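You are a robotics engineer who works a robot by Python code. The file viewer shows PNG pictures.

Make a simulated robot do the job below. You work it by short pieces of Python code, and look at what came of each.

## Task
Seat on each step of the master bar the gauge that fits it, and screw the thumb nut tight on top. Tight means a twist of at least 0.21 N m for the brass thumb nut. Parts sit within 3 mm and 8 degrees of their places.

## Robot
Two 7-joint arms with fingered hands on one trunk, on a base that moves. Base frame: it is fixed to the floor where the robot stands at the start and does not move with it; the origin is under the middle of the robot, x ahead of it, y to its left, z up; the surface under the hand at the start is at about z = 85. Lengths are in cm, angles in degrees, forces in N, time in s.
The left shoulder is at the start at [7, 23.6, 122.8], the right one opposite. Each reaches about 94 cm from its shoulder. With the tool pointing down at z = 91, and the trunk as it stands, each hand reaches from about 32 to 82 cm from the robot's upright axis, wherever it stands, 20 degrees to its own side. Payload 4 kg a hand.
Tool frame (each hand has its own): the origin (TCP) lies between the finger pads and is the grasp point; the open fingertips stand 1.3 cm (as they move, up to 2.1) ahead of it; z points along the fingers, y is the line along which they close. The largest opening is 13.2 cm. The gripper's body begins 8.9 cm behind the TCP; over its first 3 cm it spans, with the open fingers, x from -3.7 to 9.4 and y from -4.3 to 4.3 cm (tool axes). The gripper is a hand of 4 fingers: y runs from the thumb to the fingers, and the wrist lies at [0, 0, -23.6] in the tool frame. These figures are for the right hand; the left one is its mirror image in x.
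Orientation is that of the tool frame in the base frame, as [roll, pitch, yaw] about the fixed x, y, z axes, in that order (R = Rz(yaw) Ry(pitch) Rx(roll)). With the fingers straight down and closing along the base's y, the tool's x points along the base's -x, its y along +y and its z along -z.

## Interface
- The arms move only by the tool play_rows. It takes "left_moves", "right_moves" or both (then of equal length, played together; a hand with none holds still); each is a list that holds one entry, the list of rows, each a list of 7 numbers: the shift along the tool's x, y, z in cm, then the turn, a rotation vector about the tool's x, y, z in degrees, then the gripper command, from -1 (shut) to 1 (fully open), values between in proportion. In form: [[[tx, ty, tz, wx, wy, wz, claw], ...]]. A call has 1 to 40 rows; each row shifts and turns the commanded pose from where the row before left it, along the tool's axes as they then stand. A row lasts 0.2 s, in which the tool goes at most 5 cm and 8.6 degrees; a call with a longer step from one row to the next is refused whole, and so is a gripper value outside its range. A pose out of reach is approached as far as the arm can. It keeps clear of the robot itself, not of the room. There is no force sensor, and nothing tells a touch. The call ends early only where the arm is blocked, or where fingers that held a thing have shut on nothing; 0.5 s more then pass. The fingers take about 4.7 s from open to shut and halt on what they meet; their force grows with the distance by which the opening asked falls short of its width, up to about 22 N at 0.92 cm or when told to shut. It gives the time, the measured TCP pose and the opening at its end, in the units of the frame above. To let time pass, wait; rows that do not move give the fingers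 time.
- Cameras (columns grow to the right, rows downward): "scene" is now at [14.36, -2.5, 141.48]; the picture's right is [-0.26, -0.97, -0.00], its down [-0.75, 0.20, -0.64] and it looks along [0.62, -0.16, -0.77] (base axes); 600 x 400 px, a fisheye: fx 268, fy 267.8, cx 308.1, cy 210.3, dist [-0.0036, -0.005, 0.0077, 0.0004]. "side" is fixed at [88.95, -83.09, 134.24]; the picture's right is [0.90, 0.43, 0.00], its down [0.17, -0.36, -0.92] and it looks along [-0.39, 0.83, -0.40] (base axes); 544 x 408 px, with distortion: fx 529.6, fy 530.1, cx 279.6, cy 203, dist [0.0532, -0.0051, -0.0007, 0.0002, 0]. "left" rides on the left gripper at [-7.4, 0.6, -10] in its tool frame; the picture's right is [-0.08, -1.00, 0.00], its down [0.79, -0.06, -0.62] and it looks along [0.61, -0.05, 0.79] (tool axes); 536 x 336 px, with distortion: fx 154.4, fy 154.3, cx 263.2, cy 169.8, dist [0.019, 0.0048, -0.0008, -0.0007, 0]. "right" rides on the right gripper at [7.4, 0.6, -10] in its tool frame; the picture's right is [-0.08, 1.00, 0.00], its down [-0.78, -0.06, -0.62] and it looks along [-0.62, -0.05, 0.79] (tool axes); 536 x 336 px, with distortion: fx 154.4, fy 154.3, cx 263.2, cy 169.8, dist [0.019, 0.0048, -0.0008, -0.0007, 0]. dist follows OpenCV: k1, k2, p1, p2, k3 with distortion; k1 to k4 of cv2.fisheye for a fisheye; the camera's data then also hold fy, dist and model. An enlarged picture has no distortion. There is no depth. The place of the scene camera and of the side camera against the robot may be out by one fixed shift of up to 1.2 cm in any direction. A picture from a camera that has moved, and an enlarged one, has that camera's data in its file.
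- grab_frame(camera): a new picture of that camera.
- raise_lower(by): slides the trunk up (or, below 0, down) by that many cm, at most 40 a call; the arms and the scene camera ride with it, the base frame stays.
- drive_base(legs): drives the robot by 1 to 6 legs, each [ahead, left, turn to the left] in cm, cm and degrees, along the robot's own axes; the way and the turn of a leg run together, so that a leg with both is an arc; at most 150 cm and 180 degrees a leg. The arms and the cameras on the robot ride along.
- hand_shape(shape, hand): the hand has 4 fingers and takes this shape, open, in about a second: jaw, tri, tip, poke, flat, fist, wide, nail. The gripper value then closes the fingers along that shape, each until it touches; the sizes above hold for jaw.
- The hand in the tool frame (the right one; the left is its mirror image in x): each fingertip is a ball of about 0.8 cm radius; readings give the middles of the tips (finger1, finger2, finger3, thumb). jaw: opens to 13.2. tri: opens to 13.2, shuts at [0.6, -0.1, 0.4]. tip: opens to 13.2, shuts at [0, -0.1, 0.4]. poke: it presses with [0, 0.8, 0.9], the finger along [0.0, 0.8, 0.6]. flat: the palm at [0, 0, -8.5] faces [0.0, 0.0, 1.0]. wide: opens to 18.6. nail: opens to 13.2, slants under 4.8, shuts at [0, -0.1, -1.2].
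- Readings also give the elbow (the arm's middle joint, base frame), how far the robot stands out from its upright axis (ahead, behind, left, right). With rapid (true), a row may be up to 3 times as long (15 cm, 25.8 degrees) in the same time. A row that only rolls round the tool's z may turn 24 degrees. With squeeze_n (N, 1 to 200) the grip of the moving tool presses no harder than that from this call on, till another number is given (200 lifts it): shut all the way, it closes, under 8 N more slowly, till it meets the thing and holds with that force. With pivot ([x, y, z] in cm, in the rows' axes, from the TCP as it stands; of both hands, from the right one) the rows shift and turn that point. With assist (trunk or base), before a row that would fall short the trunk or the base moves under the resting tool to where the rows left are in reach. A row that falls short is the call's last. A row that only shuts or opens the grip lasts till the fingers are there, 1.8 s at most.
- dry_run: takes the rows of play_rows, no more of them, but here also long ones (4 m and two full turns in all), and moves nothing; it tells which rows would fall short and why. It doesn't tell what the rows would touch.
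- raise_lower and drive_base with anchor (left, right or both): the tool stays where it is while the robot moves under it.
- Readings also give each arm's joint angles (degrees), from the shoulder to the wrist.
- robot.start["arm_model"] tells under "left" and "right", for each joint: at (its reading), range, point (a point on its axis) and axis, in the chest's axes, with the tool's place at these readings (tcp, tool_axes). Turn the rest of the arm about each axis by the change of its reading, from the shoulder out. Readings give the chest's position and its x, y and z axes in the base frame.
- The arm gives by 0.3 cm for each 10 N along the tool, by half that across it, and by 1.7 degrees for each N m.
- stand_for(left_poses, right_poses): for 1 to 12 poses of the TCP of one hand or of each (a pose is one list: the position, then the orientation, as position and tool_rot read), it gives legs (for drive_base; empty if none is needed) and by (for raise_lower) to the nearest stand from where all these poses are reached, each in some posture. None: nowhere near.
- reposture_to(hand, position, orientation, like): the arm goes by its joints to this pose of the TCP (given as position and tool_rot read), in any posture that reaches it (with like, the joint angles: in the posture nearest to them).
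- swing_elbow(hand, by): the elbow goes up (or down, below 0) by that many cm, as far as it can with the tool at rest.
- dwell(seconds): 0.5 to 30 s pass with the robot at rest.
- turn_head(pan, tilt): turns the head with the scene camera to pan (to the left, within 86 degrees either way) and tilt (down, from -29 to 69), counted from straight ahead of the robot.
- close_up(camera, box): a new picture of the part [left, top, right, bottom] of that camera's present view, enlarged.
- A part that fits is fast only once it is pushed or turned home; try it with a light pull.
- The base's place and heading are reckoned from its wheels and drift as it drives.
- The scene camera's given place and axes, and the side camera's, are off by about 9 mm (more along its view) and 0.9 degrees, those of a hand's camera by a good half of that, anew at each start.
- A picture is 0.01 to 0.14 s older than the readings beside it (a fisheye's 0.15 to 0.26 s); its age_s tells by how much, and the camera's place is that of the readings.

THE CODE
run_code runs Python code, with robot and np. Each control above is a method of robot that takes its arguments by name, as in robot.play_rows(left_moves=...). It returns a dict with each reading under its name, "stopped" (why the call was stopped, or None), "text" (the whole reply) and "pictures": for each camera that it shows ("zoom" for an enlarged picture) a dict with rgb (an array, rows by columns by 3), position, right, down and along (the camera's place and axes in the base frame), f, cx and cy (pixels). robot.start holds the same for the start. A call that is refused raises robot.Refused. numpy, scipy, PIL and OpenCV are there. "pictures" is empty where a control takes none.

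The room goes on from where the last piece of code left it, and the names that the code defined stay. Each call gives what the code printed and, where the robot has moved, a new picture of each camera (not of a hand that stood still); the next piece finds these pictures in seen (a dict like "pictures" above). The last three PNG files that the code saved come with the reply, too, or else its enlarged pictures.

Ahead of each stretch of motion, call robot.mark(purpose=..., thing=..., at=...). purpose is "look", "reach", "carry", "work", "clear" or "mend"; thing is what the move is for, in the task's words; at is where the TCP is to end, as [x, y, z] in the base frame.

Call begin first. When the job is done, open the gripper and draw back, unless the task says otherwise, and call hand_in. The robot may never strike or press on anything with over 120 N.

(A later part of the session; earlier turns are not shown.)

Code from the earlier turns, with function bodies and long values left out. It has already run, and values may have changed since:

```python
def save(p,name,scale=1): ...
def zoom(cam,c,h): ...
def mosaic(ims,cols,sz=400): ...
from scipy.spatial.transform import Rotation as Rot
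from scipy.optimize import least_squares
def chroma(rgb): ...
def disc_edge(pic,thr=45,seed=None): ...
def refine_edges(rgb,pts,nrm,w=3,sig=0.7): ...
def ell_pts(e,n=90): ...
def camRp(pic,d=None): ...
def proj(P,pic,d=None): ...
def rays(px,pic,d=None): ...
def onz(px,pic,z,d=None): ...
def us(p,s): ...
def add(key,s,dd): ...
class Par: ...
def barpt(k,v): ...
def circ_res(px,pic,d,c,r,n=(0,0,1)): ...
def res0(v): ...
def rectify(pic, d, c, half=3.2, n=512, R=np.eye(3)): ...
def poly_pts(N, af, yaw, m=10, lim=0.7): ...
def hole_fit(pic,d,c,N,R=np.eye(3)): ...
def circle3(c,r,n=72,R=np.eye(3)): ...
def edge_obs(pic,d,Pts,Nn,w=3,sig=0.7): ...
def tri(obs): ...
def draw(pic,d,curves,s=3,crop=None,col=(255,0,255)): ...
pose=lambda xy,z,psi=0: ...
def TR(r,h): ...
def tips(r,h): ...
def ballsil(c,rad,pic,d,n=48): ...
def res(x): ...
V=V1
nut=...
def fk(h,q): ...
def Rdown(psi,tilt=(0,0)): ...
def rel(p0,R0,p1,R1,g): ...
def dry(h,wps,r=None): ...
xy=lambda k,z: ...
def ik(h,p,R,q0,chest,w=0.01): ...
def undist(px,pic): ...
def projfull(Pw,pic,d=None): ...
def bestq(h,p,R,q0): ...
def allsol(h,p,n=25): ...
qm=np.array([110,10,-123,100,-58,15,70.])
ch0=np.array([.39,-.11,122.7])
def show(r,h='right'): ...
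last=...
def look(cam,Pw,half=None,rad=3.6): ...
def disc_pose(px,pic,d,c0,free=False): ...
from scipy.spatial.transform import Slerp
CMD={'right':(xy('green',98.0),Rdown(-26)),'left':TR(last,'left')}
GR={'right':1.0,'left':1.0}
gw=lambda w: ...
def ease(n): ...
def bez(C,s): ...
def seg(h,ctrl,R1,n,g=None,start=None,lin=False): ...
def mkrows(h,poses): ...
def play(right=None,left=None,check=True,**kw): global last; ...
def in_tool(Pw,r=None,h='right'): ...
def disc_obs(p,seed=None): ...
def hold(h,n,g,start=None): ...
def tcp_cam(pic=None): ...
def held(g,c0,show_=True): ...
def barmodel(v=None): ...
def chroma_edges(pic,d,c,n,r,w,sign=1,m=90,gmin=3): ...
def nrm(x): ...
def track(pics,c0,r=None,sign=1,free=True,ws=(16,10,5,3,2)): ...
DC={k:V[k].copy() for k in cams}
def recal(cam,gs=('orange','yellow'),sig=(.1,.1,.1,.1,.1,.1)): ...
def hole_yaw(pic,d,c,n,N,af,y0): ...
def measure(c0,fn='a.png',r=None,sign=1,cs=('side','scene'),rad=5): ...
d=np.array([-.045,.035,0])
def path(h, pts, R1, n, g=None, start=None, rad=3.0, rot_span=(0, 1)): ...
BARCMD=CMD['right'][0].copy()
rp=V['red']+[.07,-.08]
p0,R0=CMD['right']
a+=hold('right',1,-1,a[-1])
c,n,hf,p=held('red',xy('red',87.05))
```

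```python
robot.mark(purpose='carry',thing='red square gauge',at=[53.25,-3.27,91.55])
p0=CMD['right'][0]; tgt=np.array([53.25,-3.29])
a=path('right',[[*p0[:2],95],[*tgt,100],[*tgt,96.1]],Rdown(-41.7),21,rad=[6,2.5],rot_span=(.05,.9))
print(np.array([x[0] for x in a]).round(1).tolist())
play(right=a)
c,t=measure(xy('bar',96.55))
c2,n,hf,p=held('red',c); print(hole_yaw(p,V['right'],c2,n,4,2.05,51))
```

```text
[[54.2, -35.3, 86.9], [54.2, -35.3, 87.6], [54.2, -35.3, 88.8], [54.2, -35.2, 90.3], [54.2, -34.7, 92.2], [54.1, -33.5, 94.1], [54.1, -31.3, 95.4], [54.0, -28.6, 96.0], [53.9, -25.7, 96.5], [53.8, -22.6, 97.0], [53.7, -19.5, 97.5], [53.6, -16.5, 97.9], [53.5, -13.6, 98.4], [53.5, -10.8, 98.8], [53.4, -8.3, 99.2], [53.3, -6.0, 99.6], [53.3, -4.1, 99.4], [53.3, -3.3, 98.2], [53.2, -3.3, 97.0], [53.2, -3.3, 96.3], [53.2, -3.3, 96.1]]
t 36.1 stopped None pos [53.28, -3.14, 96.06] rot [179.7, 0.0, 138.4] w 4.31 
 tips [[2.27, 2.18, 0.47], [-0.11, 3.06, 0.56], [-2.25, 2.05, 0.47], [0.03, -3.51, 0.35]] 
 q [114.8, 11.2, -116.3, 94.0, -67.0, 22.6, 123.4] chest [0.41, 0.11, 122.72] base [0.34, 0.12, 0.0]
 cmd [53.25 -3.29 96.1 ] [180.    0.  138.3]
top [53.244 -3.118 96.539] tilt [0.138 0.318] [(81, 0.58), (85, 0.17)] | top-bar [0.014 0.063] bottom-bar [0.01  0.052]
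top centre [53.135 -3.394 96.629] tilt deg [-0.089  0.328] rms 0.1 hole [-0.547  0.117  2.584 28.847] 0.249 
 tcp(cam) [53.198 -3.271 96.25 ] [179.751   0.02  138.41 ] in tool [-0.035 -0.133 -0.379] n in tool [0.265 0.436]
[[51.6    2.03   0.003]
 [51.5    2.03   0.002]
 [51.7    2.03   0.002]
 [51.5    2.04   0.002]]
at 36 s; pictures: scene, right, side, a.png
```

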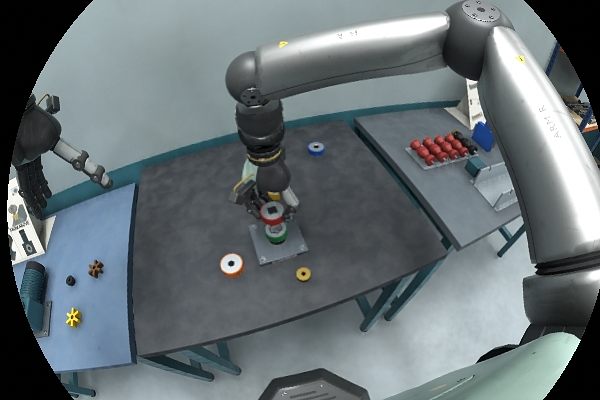

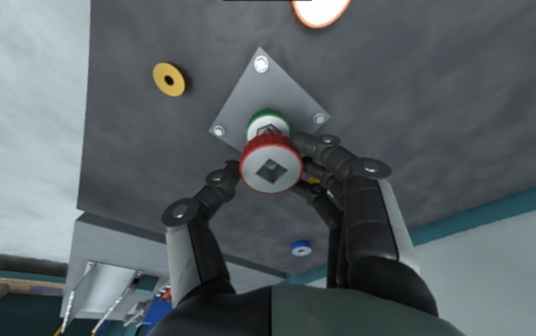

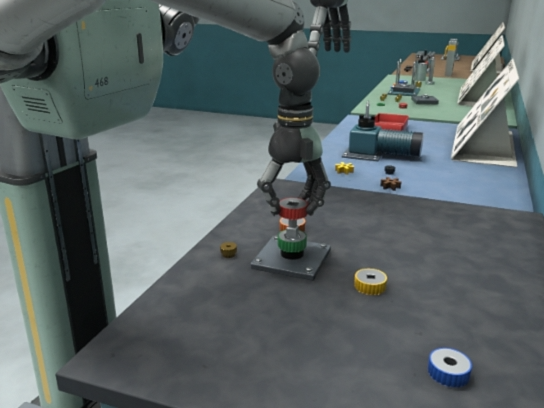

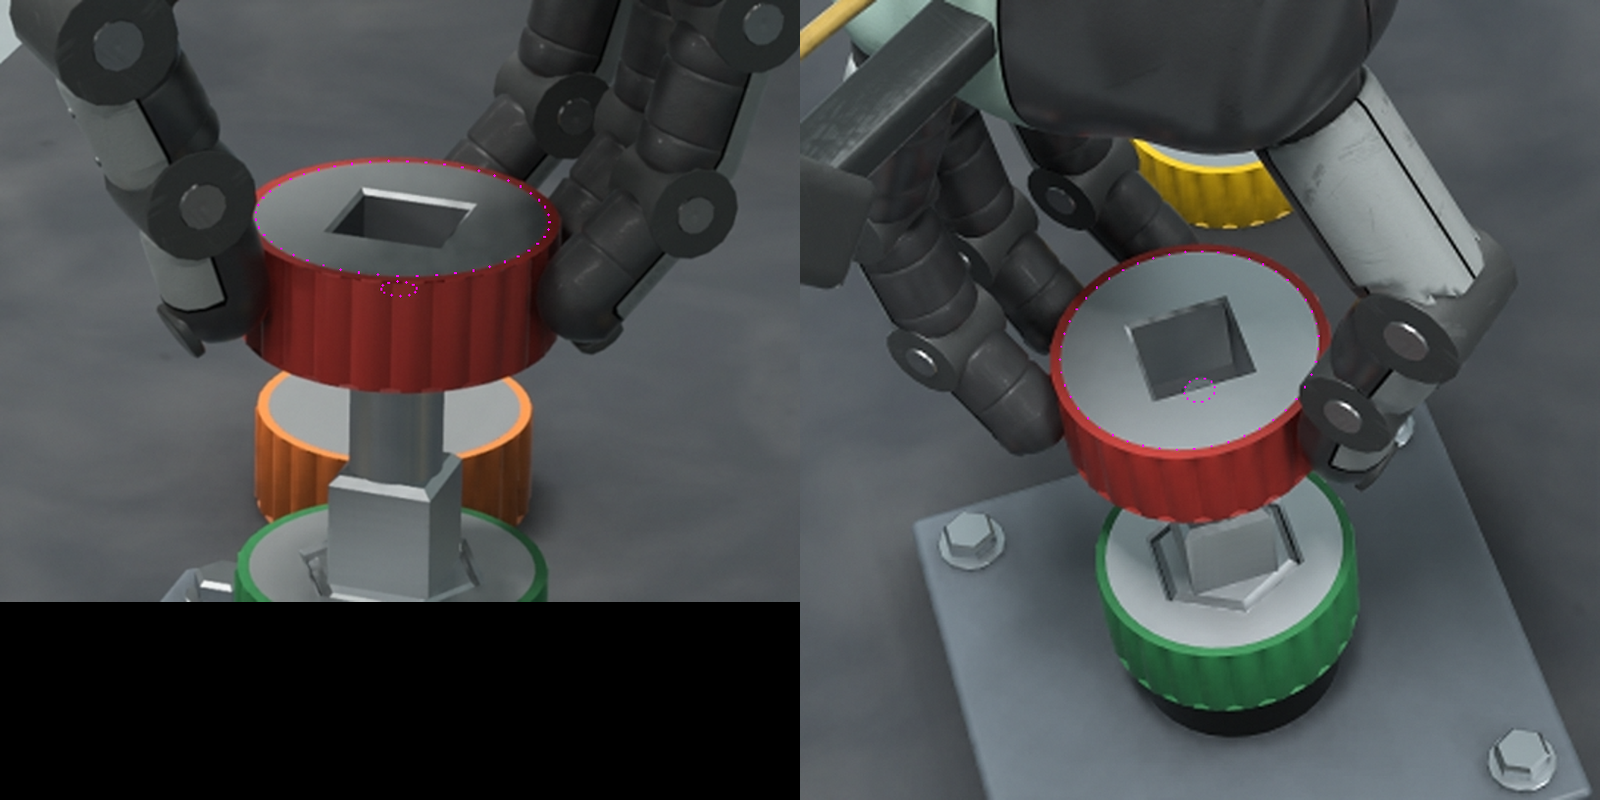

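```python
p0=CMD['right'][0]
play(right=seg('right',[p0+[0,0,-2.3]],Rdown(-42.1),5))
c,t=measure(xy('bar',94.25))
c2,n,hf,p=held('red',c); print(hole_yaw(p,V['right'],c2,n,4,2.05,51))
```

```text
t 37.5 stopped None pos [53.22, -3.38, 93.75] rot [179.9, -0.1, 137.9] w 4.31 
 tips [[2.27, 2.18, 0.47], [-0.11, 3.06, 0.56], [-2.25, 2.05, 0.47], [0.03, -3.51, 0.35]] 
 q [112.3, 11.0, -117.0, 93.6, -66.0, 20.2, 123.9] chest [0.41, 0.12, 122.72] base [0.34, 0.12, 0.0]
 cmd [53.25 -3.29 93.8 ] [180.    0.  137.9]
top [53.314 -3.191 94.236] tilt [0.091 0.288] [(44, 0.79), (85, 0.1)] | top-bar [ 0.084 -0.01 ] bottom-bar [ 0.081 -0.02 ]
top centre [53.207 -3.371 94.149] tilt deg [0.124 0.332] rms 0.1 hole [-0.546  0.083  2.594 30.153] 0.25 
 tcp(cam) [53.27  -3.247 93.77 ] [179.88   -0.148 137.862] in tool [-0.035 -0.133 -0.379] n in tool [0.279 0.45 ]
[[51.5    2.01   0.016]
 [50.3    2.     0.017]
 [51.1    2.03   0.003]
 [51.     2.03   0.003]]
at 38 s; pictures: scene, right, side, a.png
```

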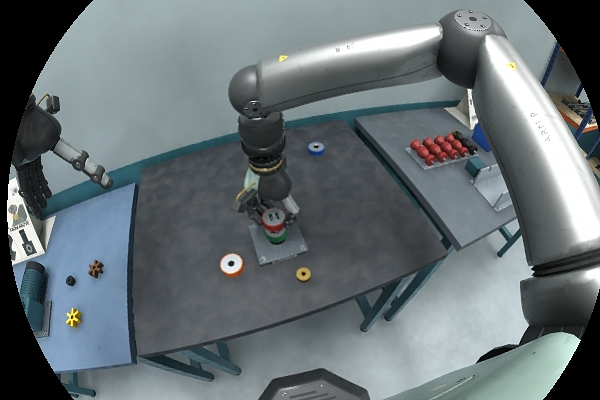

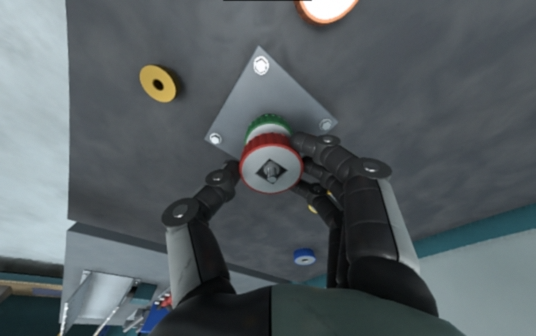

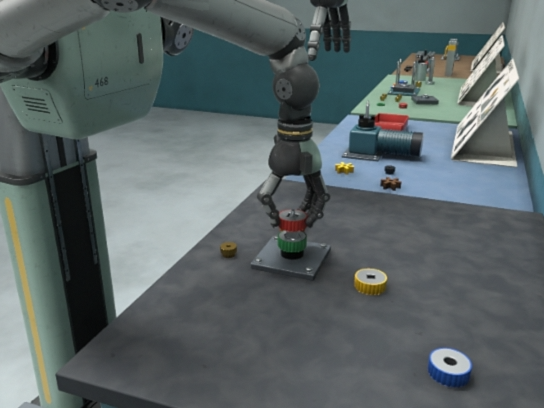

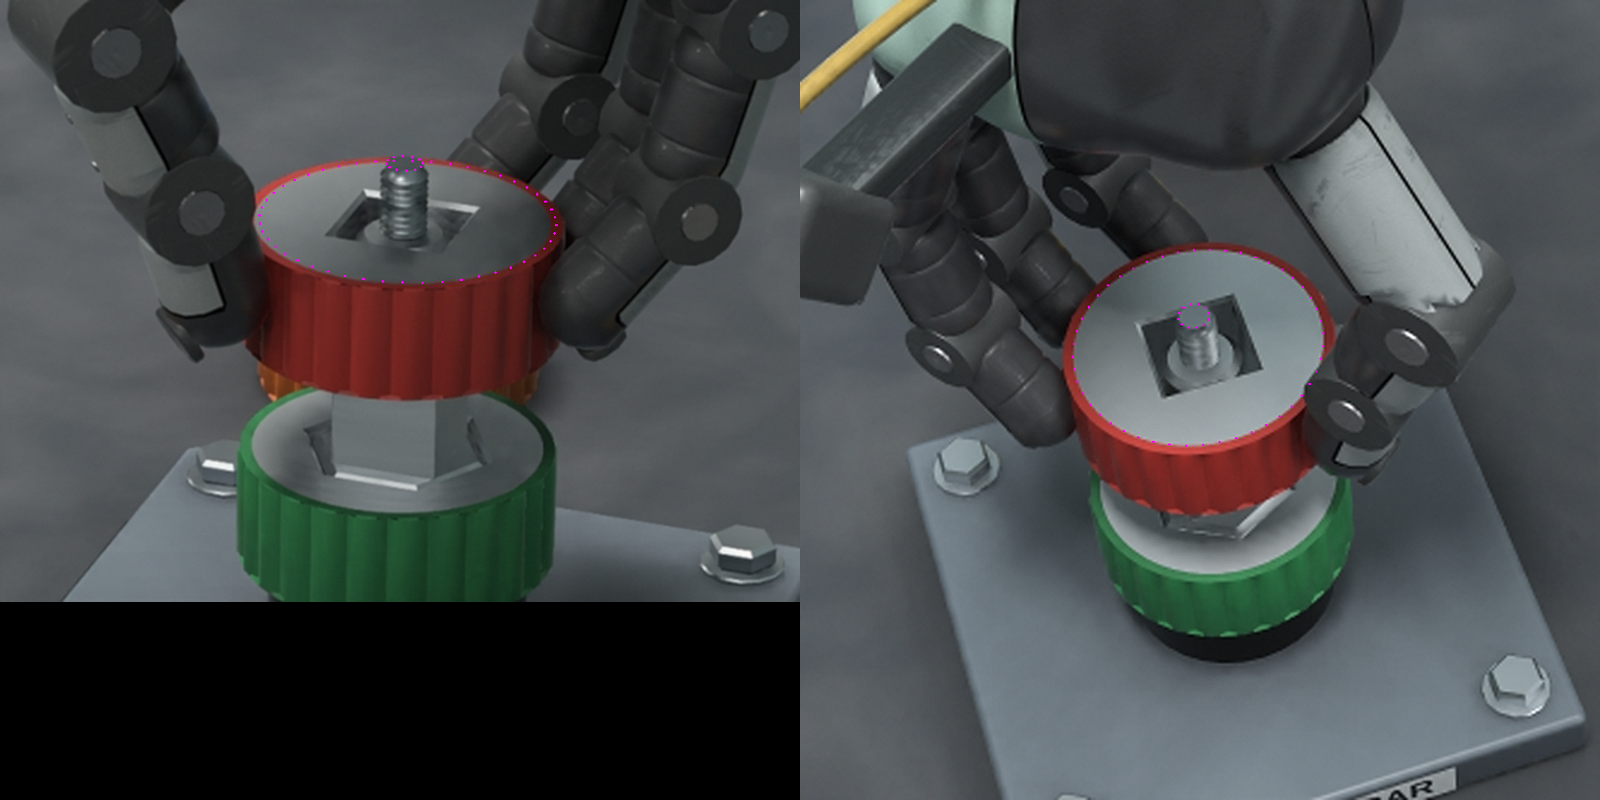

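```python
p0=CMD['right'][0]; d=np.array([-.06,.015,0])
play(right=seg('right',[p0+d+[0,0,-.2],p0+d+[0,0,-2.25]],None,7))
c,t=measure(xy('bar',92.07))
```

```text
t 39.1 stopped None pos [53.21, -3.25, 91.59] rot [180.0, 0.0, 137.8] w 4.32 
 tips [[2.27, 2.18, 0.47], [-0.02, 3.21, 0.48], [-2.25, 2.05, 0.47], [0.03, -3.51, 0.35]] 
 q [110.0, 10.7, -117.7, 93.4, -65.0, 17.9, 124.1] chest [0.45, 0.12, 122.72] base [0.34, 0.12, 0.0]
 cmd [53.19  -3.275 91.55 ] [180.    0.  137.9]
top [53.231 -3.15  92.092] tilt [-0.397 -0.265] [(59, 0.36), (81, 0.3)] | top-bar [0.    0.031] bottom-bar [0.014 0.04 ]
at 39 s; pictures: scene, right, side, a.png
```

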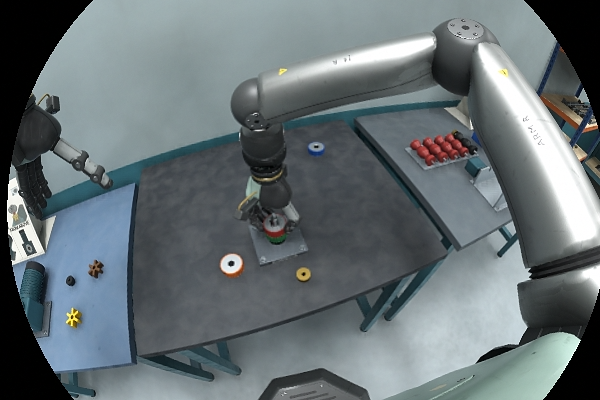

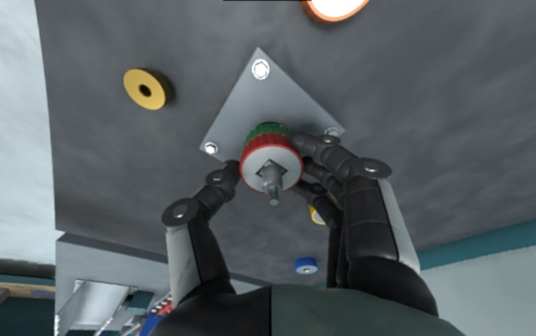

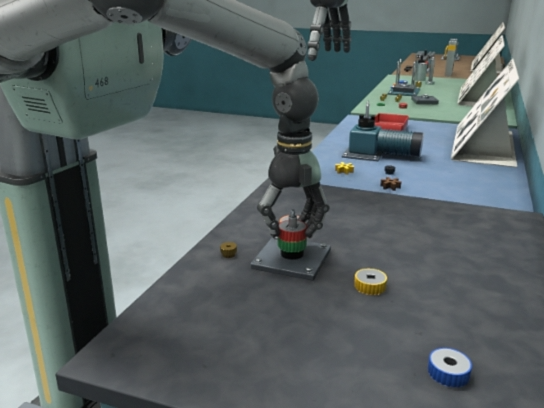

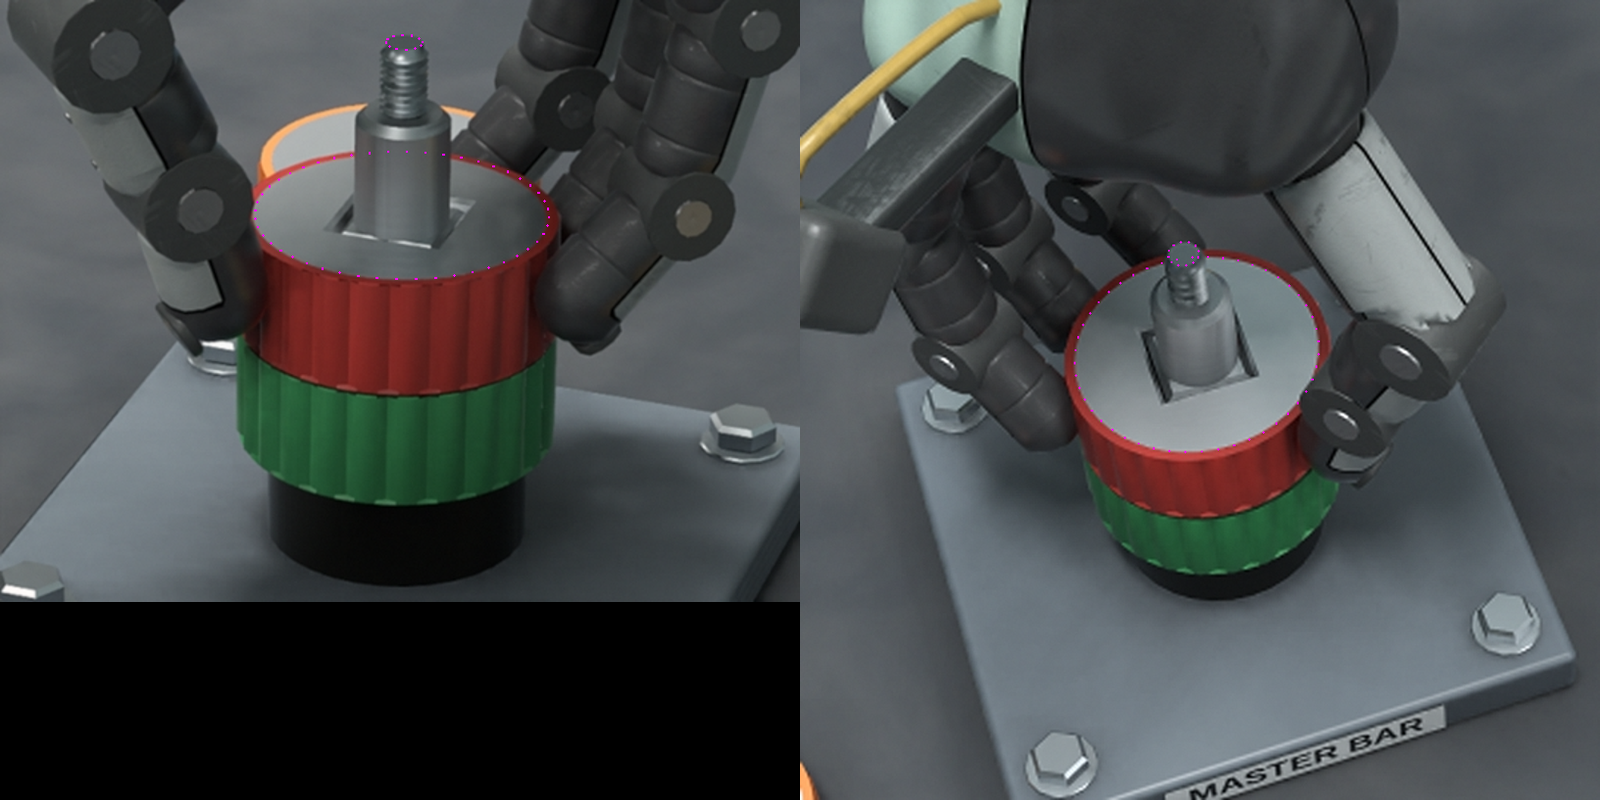

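```python
for sh in ([16,-11],[15,-11],[14,-9],[15,-8],[13,-8]):
    s=np.r_[sh,0]
    print(sh,dry('right',[(xy('bar',99),Rdown(-40)),(xy('blue',93)-s,Rdown(-40)),(xy('blue',86.7)-s,Rdown(-40)),(xy('blue',95)-s,Rdown(-40)),(xy('bar',100)-s,Rdown(-30)),(xy('bar',93.5)-s,Rdown(-30)),(xy('bar',99)-s,Rdown(-30)),(nut+[0,0,9]-s,Rdown(0)),(nut-s,Rdown(0)),(nut+[0,0,10]-s,Rdown(0)),(xy('bar',98)-s,Rdown(0))]).split('\n')[0])
    for n_,p_ in (('blue',xy('blue',86.7)),('bar',xy('bar',96)),('nut',nut)):
        m,q=bestq('right',p_-s-ch0,None,qm); q7,e=ik('right',p_-s,Rdown(0),np.r_[q,70],ch0); print('  ',n_,round(m),q7.round(0))
```

```text
[16, -11] every row is in reach
   blue 18 [  98.   -1. -135.   45.  -61.   37.   52.]
   bar 21 [ 113.   -2. -103.  110.  -69.   17.  112.]
   nut 16 [  99.   -4. -105.  128.  -72.   -2.  130.]
[15, -11] every row is in reach
   blue 15 [  97.   -4. -138.   38.  -61.   41.   50.]
   bar 21 [ 113.   -1. -104.  108.  -69.   18.  110.]
   nut 17 [  99.   -3. -106.  127.  -71.   -2.  128.]
[14, -9] every row is in reach
   blue 11 [  95.   -4. -141.   34.  -61.   44.   48.]
   bar 23 [ 115.    1. -107.  110.  -66.   19.  109.]
   nut 15 [  98.    1. -106.  128.  -72.   -3.  126.]
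[15, -8] every row is in reach
   blue 17 [  98.    1. -137.   42.  -60.   39.   49.]
   bar 24 [ 116.    3. -107.  113.  -65.   18.  111.]
   nut 13 [  97.    2. -105.  131.  -75.   -4.  128.]
[13, -8] every row is in reach
   blue 1 [  92.   -7. -145.   24.  -62.   50.   43.]
   bar 24 [ 116.    3. -109.  110.  -65.   19.  107.]
   nut 15 [  98.    3. -106.  129.  -72.   -3.  124.]
at 39 s; pictures: scene, side
```

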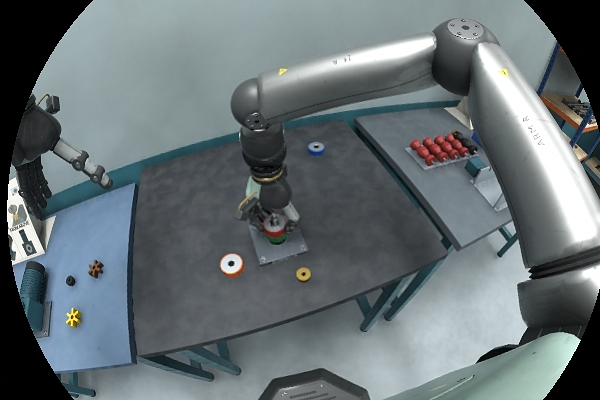

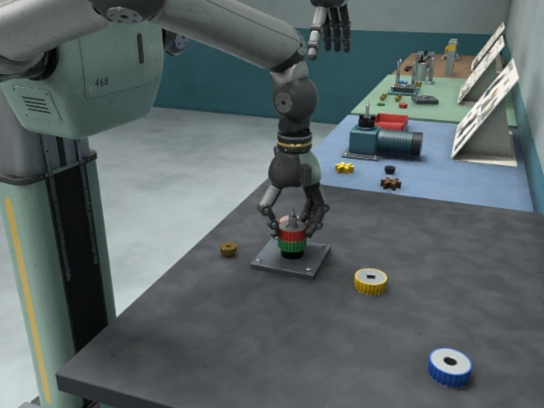

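```python
p0=CMD['right'][0]
robot.mark(purpose='clear',thing='red square gauge',at=[float(p0[0]),float(p0[1]),98.5])
play(right=hold('right',1,gw(7.4)))
assert last['right_grip_width']>6.8
play(right=seg('right',[[*p0[:2],98.5]],None,6))
before=last
measure(xy('bar',92.06))
robot.mark(purpose='reach',thing='blue round gauge',at=[*map(float,V['blue']),86.7])
last=robot.drive_base(legs=[[16,-9,0]]); print(last['text'])
```

```text
t 40.7 stopped None pos [53.15, -3.15, 91.49] rot [179.9, 0.0, 137.9] w 7.56 
 tips [[2.31, 4.52, 0.44], [0.08, 4.45, 0.46], [-2.3, 4.48, 0.47], [-0.05, -4.79, 0.4]] 
 q [109.8, 10.6, -117.7, 93.2, -64.9, 18.0, 124.0] chest [0.39, 0.12, 122.72] base [0.34, 0.12, 0.0]
 cmd [53.19  -3.275 91.55 ] [180.    0.  137.9]
t 42.3 stopped None pos [53.11, -3.17, 98.63] rot [179.9, 0.0, 137.9] w 7.55 
 tips [[2.31, 4.52, 0.44], [0.08, 4.45, 0.46], [-2.3, 4.48, 0.47], [-0.01, -4.72, 0.47]] 
 q [116.8, 11.6, -114.8, 93.9, -69.1, 24.6, 123.4] chest [0.32, -0.01, 122.81] base [0.34, 0.12, 0.0]
 cmd [53.19  -3.275 98.5  ] [180.    0.  137.9]
top [53.186 -3.154 92.044] tilt [ 0.016 -0.071] [(81, 0.01), (85, 0.01)] | top-bar [-0.044  0.026] bottom-bar [-0.045  0.029]
time_s: 44.5
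left_position: [61.93, 20.15, 119.04]
left_tool_rot: [179.9, -0.2, 179.9]
left_grip_width: 13.16
left_shape: jaw
left_fingertips: [[-2.21, 7.46, 0.54], [-0.01, 7.38, 0.47], [2.31, 7.39, 0.55], [0.02, -7.67, 0.42]]
left_joint angles: [159.9, 37.9, -138.7, 108.1, -80.2, 47.9, -129.0]
left_elbow: [35.2, 34.05, 148.94]
right_position: [69.29, -12.33, 98.61]
right_tool_rot: [179.8, -0.1, 137.8]
right_grip_width: 7.55
right_shape: jaw
right_fingertips: [[2.31, 4.52, 0.44], [0.08, 4.45, 0.46], [-2.3, 4.48, 0.47], [-0.01, -4.72, 0.47]]
right_joint angles: [116.8, 11.6, -114.8, 94.0, -69.1, 24.6, 123.4]
right_elbow: [54.55, -37.01, 137.19]
trunk travel left (down, up): [-70.8, 23.2]
robot x, y, heading: [15.71, -9.22, -0.2]
stands out: [60.4, 28.8, 51.7, 34.8]
chest position: [16.59, -9.02, 122.8]
chest axes: [[1.0, -0.0013, -0.0037], [0.0013, 1.0, -0.0007], [0.0037, 0.0007, 1.0]]
head pan, tilt: [-14.9, 50.3]
at 45 s; pictures: scene, right, left, side, a.png
```

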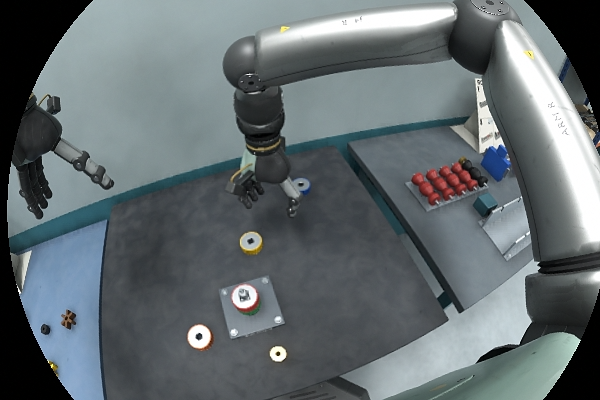

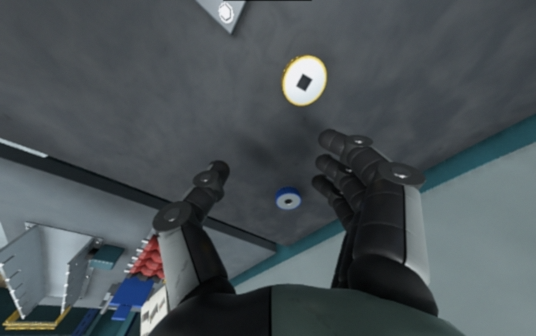

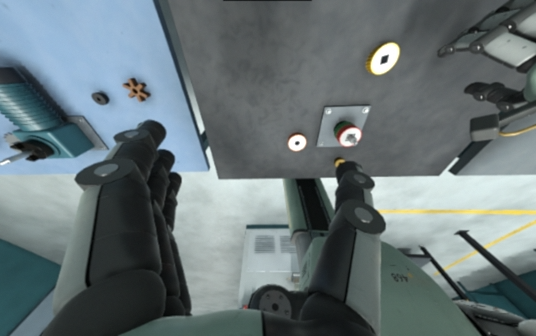

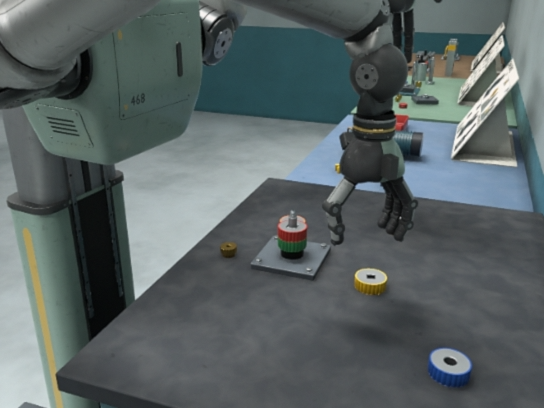

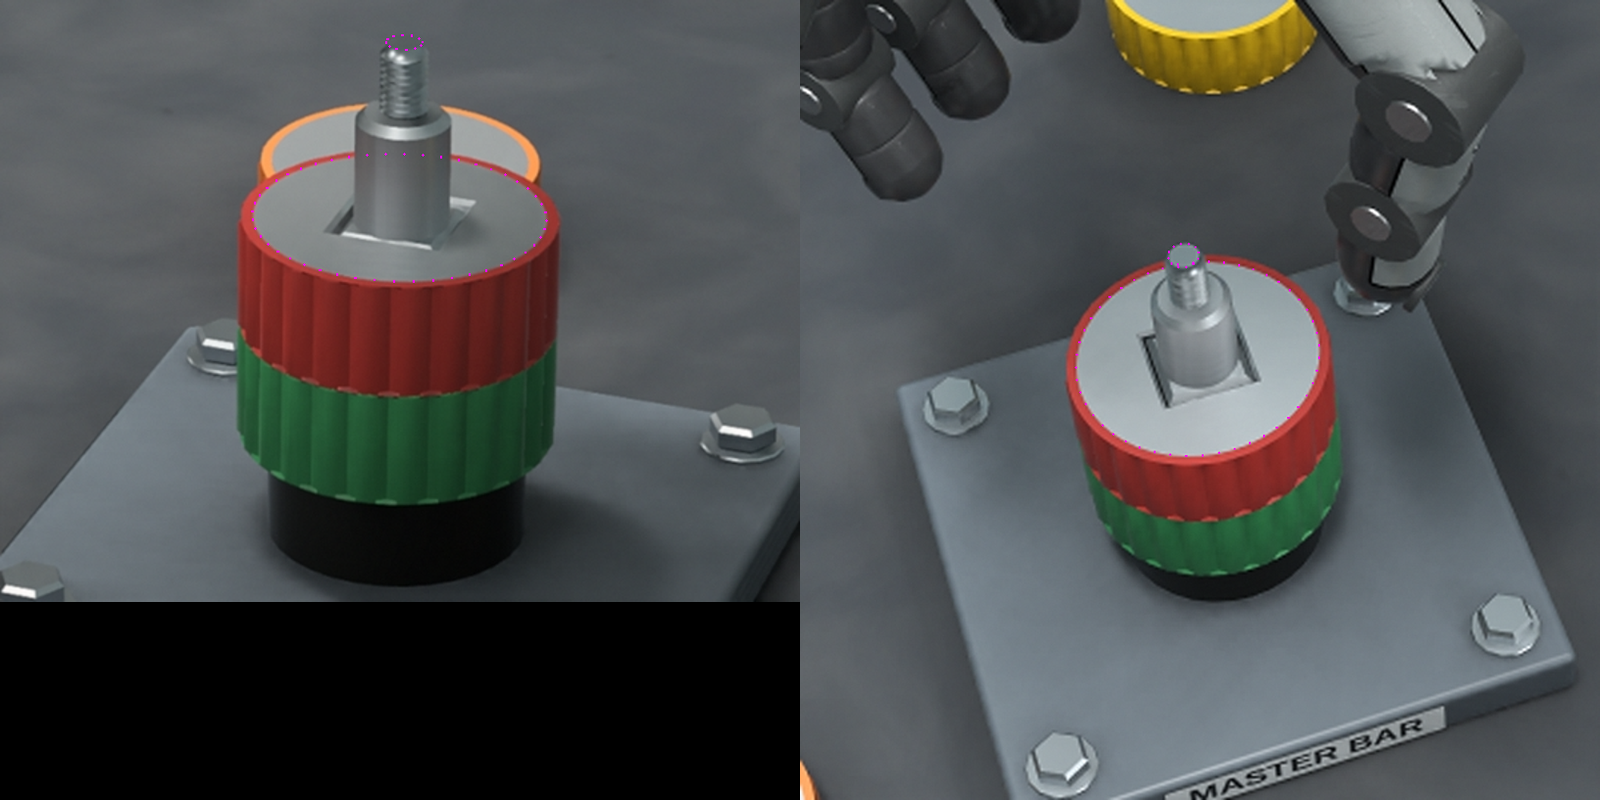

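```python
for cam,gs in (('scene',('orange','yellow')),('right',('yellow','blue')),('left',('orange','yellow')),('side',('yellow','blue'))):
    for g in gs:
        p=look(cam,xy(g,V['zt']),rad=4.2); px=disc_obs(p); x,e=disc_pose(px,p,V[cam],xy(g,V['zt']))
        s=least_squares(lambda x:circ_res(px,p,V[cam],np.r_[x,V['zt']],V['r']),V[g])
        print(cam,g,x-xy(g,V['zt']),round(e,2),'on plane',s.x-V[g])
print(tcp_cam()[0],Rot.from_matrix(tcp_cam()[1]).as_euler('xyz',degrees=True))
# thread pitch
pz=look('side',xy('bar',94.6),half=10); print(pz['f'])
uv=proj([xy('bar',95.25),xy('bar',94.05)],pz,DC['side']); print(uv)
c0=uv.mean(0).astype(int); save(pz['rgb'][c0[1]-40:c0[1]+45,c0[0]-40:c0[0]+40],'a.png',10)
pn=look('scene',nut,rad=2); uv=proj(nut,pn,V['scene'])[0].astype(int); save(pn['rgb'][uv[1]-110:uv[1]+110,uv[0]-110:uv[0]+110],'b.png',4)
```

```text
scene orange [ 0.014 -0.028 -0.037] 0.17 on plane [ 0.003 -0.041]
scene yellow [ 0.033 -0.086 -0.031] 0.11 on plane [ 0.012 -0.088]
right yellow [ 0.05  -0.346  0.043] 0.1 on plane [ 0.06  -0.343]
right blue [ 0.018 -0.325  0.084] 0.12 on plane [ 0.1   -0.381]
left orange [-0.048 -0.182 -0.048] 0.14 on plane [-0.023 -0.168]
left yellow [-0.051 -0.213 -0.068] 0.1 on plane [-0.052 -0.171]
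side yellow [-0.039  0.123 -0.078] 0.15 on plane [-0.007 -0.004]
side blue [-0.004  0.007 -0.005] 0.12 on plane [-0.004  0.001]
[ 69.283 -12.449  98.578] [179.96   -0.009 137.803]
8294.3
[[277.968 148.187]
 [276.211 242.564]]
at 45 s; pictures: a.png, b.png
```

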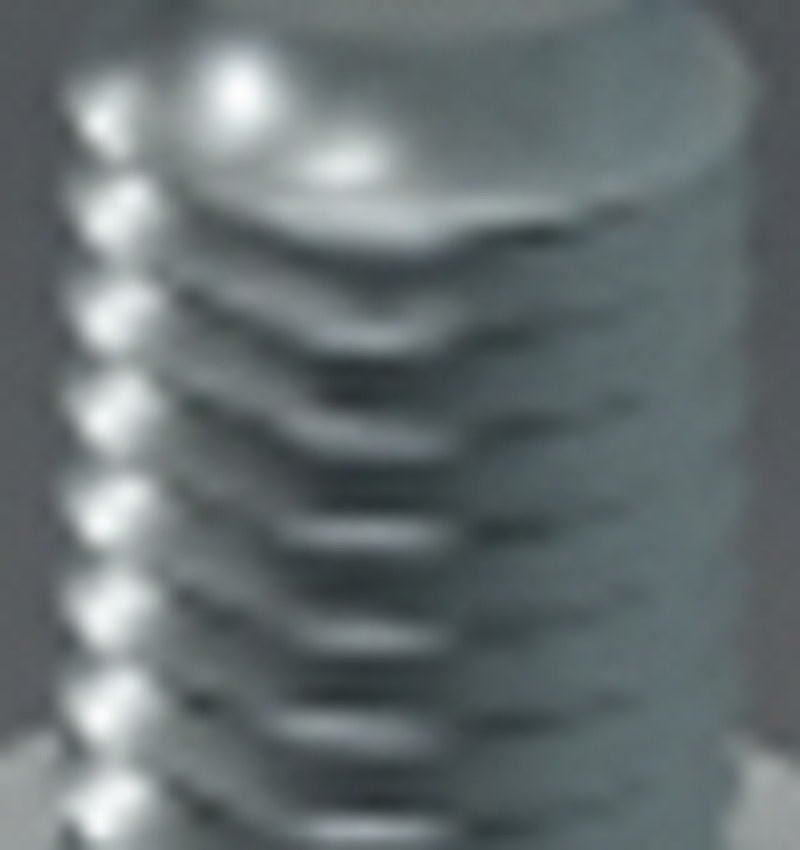

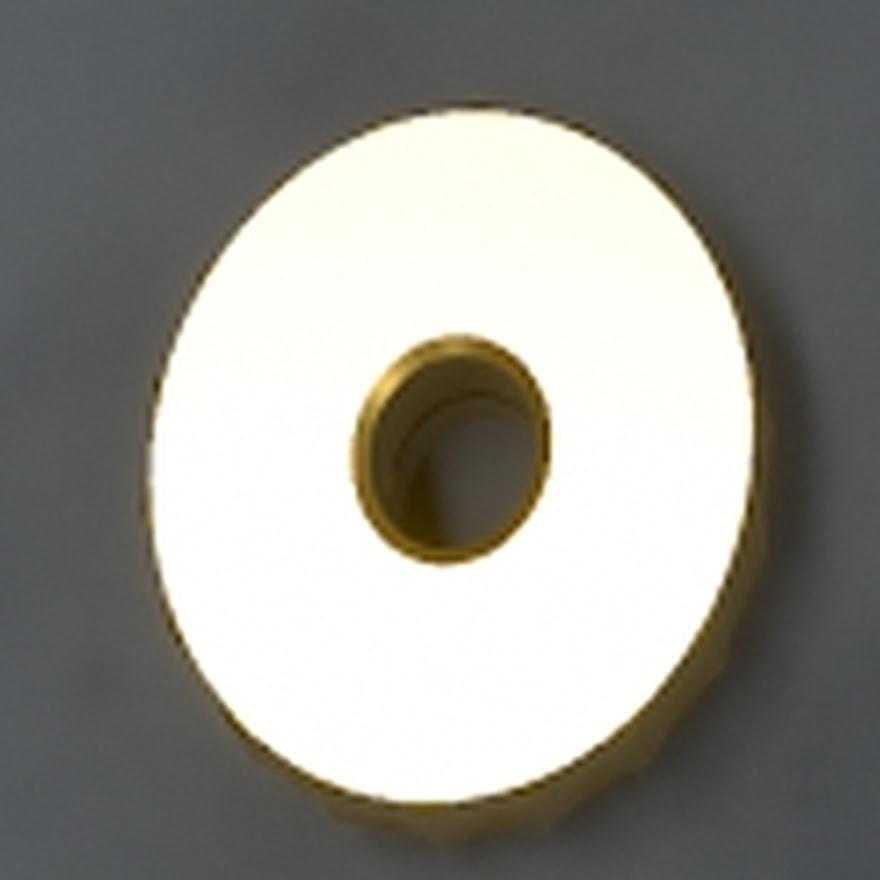

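```python
CMD['right']=(np.array([69.27,-12.42,98.5]),Rdown(-42.2)); CMD['left']=TR(last,'left')
bp=V['blue']+[.05,-.15]
a=path('right',[[*bp,95],[*bp,87.8]],Rdown(-28),14,rad=6)
play(right=a)
c,n,hf,p=held('blue',xy('blue',V['zt'])); save(p,'a.png',2)
```

```text
t 47.8 stopped None pos [84.89, -21.91, 87.84] rot [-179.9, 0.1, 151.8] w 7.55 
 tips [[2.31, 4.52, 0.44], [0.08, 4.45, 0.46], [-2.3, 4.48, 0.47], [-0.01, -4.72, 0.47]] 
 q [99.0, 3.5, -128.5, 47.3, -66.2, 31.5, 75.8] chest [16.59, -8.99, 122.77] base [15.7, -9.21, -0.2]
 cmd [ 84.9   -22.013  87.8  ] [180.   0. 152.]
top centre [ 84.786 -22.162  87.126] tilt deg [-0.064 -0.018] rms 0.11 hole [-0.014  0.007  1.813  0.   ] 0.037 
 tcp(cam) [ 84.89  -21.919  87.941] [-179.928    0.155  151.717] in tool [-0.022 -0.263  0.816] n in tool [-0.108 -0.118]
at 48 s; pictures: scene, right, side, a.png
```

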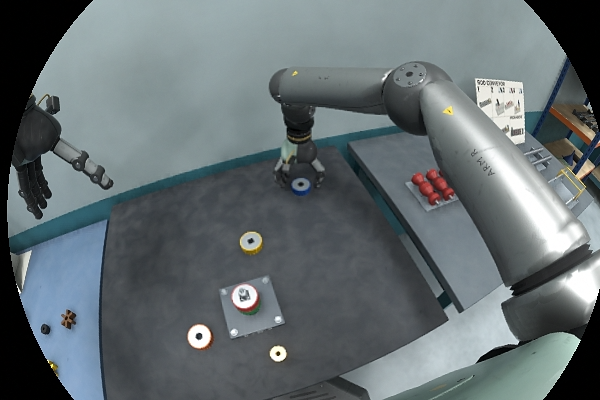

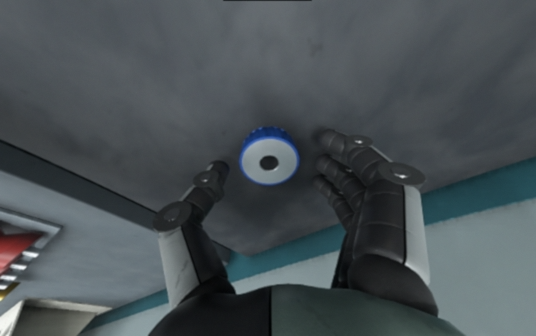

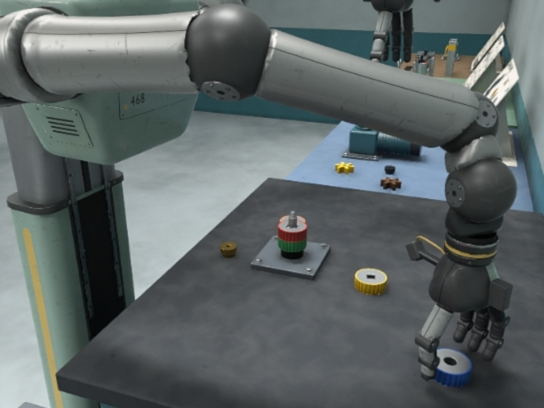

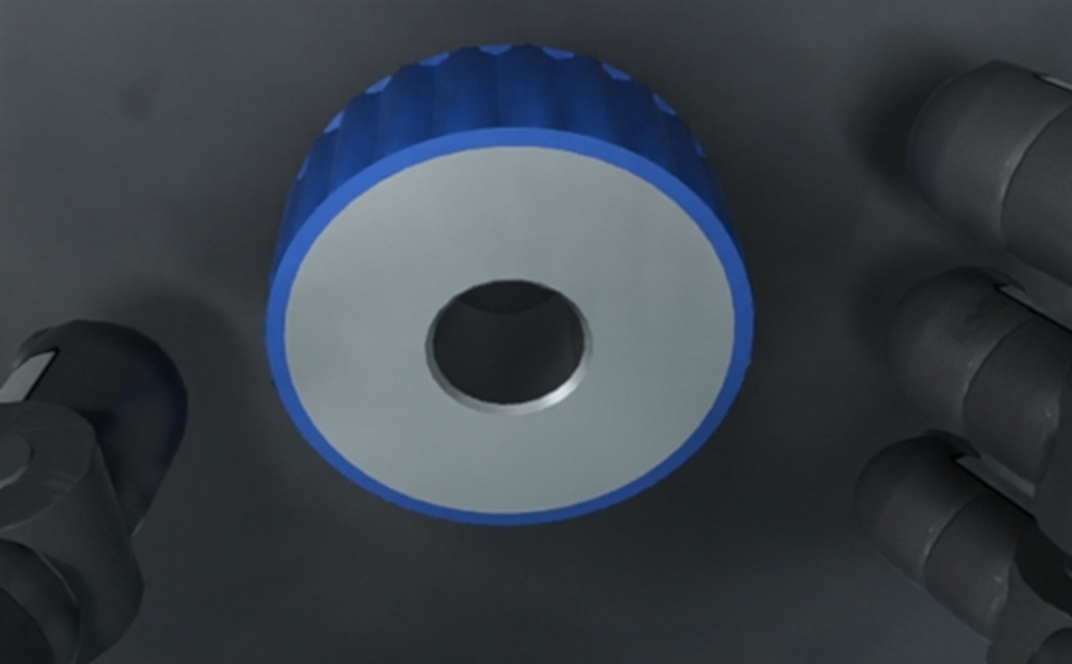

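```python
recal('scene',('orange','yellow'),sig=(.15,.15,.1,.1,.1,.1))
p0,R0=CMD['right']
a=seg('right',[p0+R0@[-.01,-.12,1.12]],None,3,gw(6.6))
a+=hold('right',1,-1,a[-1])
play(right=a,squeeze_n=15)
c,n,hf,p=held('blue',xy('blue',87.05))
```

```text
scene recal [ 0.16   0.017  0.062 -0.014 -0.208  0.021] [90, 90] 0.14
t 51.0 stopped None pos [84.82, -22.0, 86.57] rot [179.9, 0.1, 152.2] w 4.34 
 tips [[2.31, 2.22, 0.42], [-0.03, 3.09, 0.47], [-2.38, 2.25, 0.57], [-0.01, -3.53, 0.27]] 
 q [97.9, 3.8, -128.4, 47.3, -65.3, 30.7, 75.6] chest [16.61, -8.99, 122.77] base [15.7, -9.21, -0.2]
 cmd [ 84.852 -22.123  86.68 ] [180.   0. 152.]
top centre [ 84.848 -22.156  87.137] tilt deg [-0.08  0.03] rms 0.12 hole [-0.012  0.002  1.819  0.   ] 0.036 
 tcp(cam) [ 84.825 -21.99   86.757] [179.915  -0.02  151.989] in tool [-0.098 -0.135 -0.381] n in tool [0.104 0.073]
at 51 s; pictures: scene, right, side, 210_zoom.png, 212_zoom.png, 216_zoom.png
```

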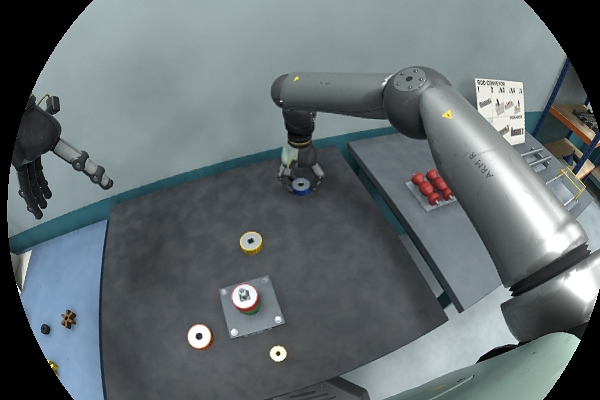

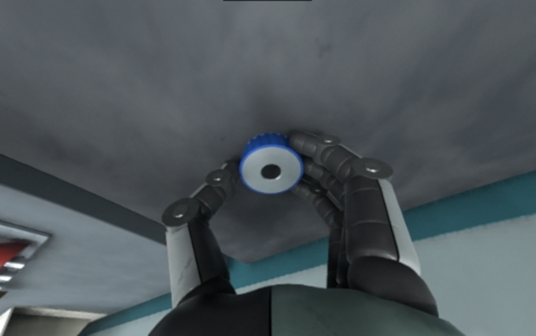

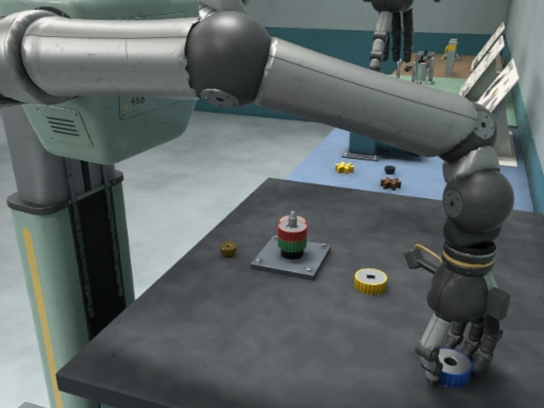

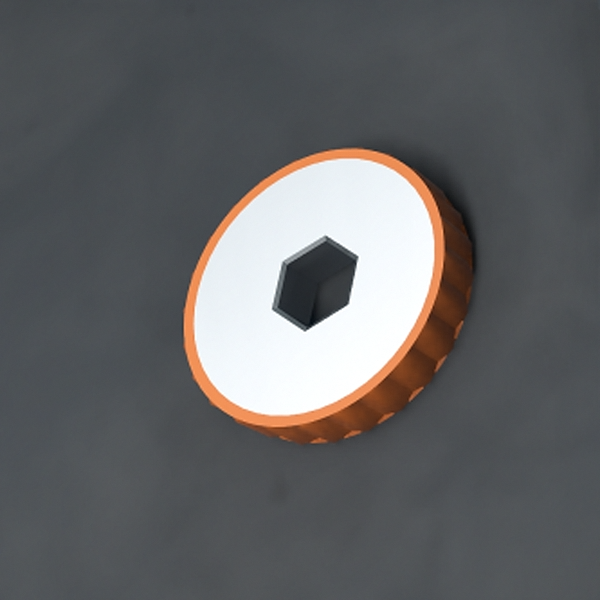

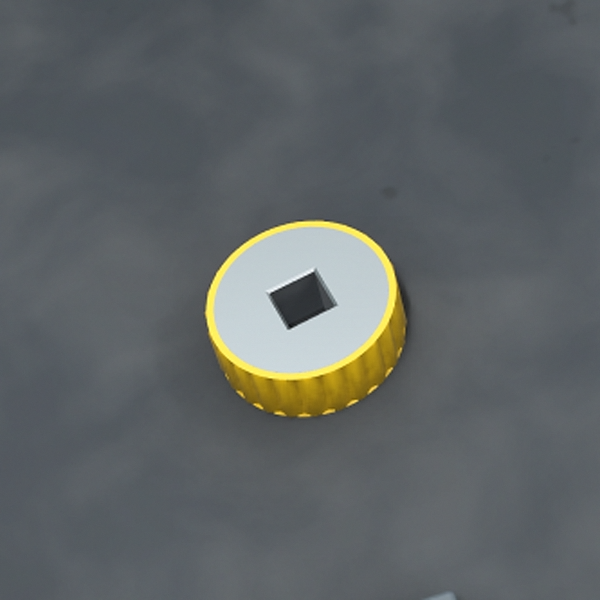

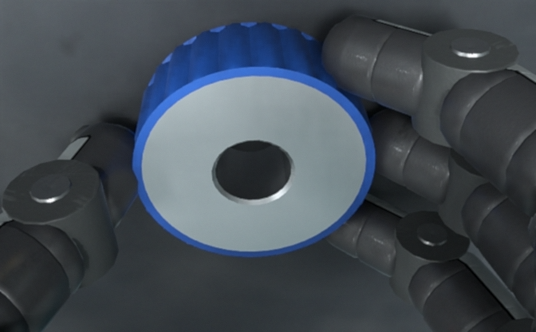

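```python
robot.mark(purpose='carry',thing='blue round gauge',at=[53.2,-3.35,93.55])
p0=CMD['right'][0]; tgt=np.array([53.17,-3.33])
a=path('right',[[*p0[:2],94],[*tgt,100],[*tgt,96.05]],Rdown(-28),22,rad=[5.5,2.3])
print(np.array([x[0] for x in a]).round(1).tolist())
play(right=a)
recal('scene',('orange',),sig=(.1,.1,.05,.05,.05,.05))
c,t=measure(xy('bar',96.5))
c2,n,hf,p=held('blue',c)
```

```text
[[84.9, -22.1, 86.9], [84.9, -22.1, 87.6], [84.8, -22.1, 88.8], [84.7, -22.0, 90.3], [84.1, -21.7, 92.1], [82.8, -20.9, 93.8], [80.7, -19.6, 94.8], [78.2, -18.2, 95.3], [75.6, -16.7, 95.7], [72.9, -15.1, 96.3], [70.2, -13.4, 96.8], [67.4, -11.8, 97.3], [64.7, -10.2, 97.8], [62.1, -8.6, 98.3], [59.6, -7.2, 98.8], [57.4, -5.8, 99.2], [55.4, -4.7, 99.6], [53.8, -3.7, 99.5], [53.2, -3.3, 98.1], [53.2, -3.3, 97.0], [53.2, -3.3, 96.3], [53.2, -3.3, 96.0]]
t 55.8 stopped None pos [53.1, -3.16, 96.13] rot [179.9, 0.1, 152.2] w 4.26 
 tips [[2.31, 2.22, 0.42], [0.04, 3.25, 0.49], [-2.38, 2.25, 0.57], [-0.01, -3.53, 0.27]] 
 q [113.2, 2.1, -102.8, 114.1, -69.6, 16.1, 140.2] chest [16.46, -8.71, 122.8] base [15.7, -9.21, -0.2]
 cmd [53.17 -3.33 96.05] [180.   0. 152.]
scene recal [ 0.007 -0.006 -0.086 -0.019 -0.017  0.002] [90] 0.12
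top [53.12  -3.154 96.403] tilt [0.553 0.609] [(71, 0.33), (53, 0.21)] | top-bar [-0.111  0.026] bottom-bar [-0.13   0.005]
top centre [53.198 -3.312 96.429] tilt deg [0.197 0.495] rms 0.12 hole [-0.542  0.008  2.489 20.   ] 0.377 
 tcp(cam) [53.17  -3.158 96.081] [179.884   0.017 152.084] in tool [-0.097 -0.122 -0.348] n in tool [0.041 0.645]
at 56 s; pictures: scene, right, side, a.png
```

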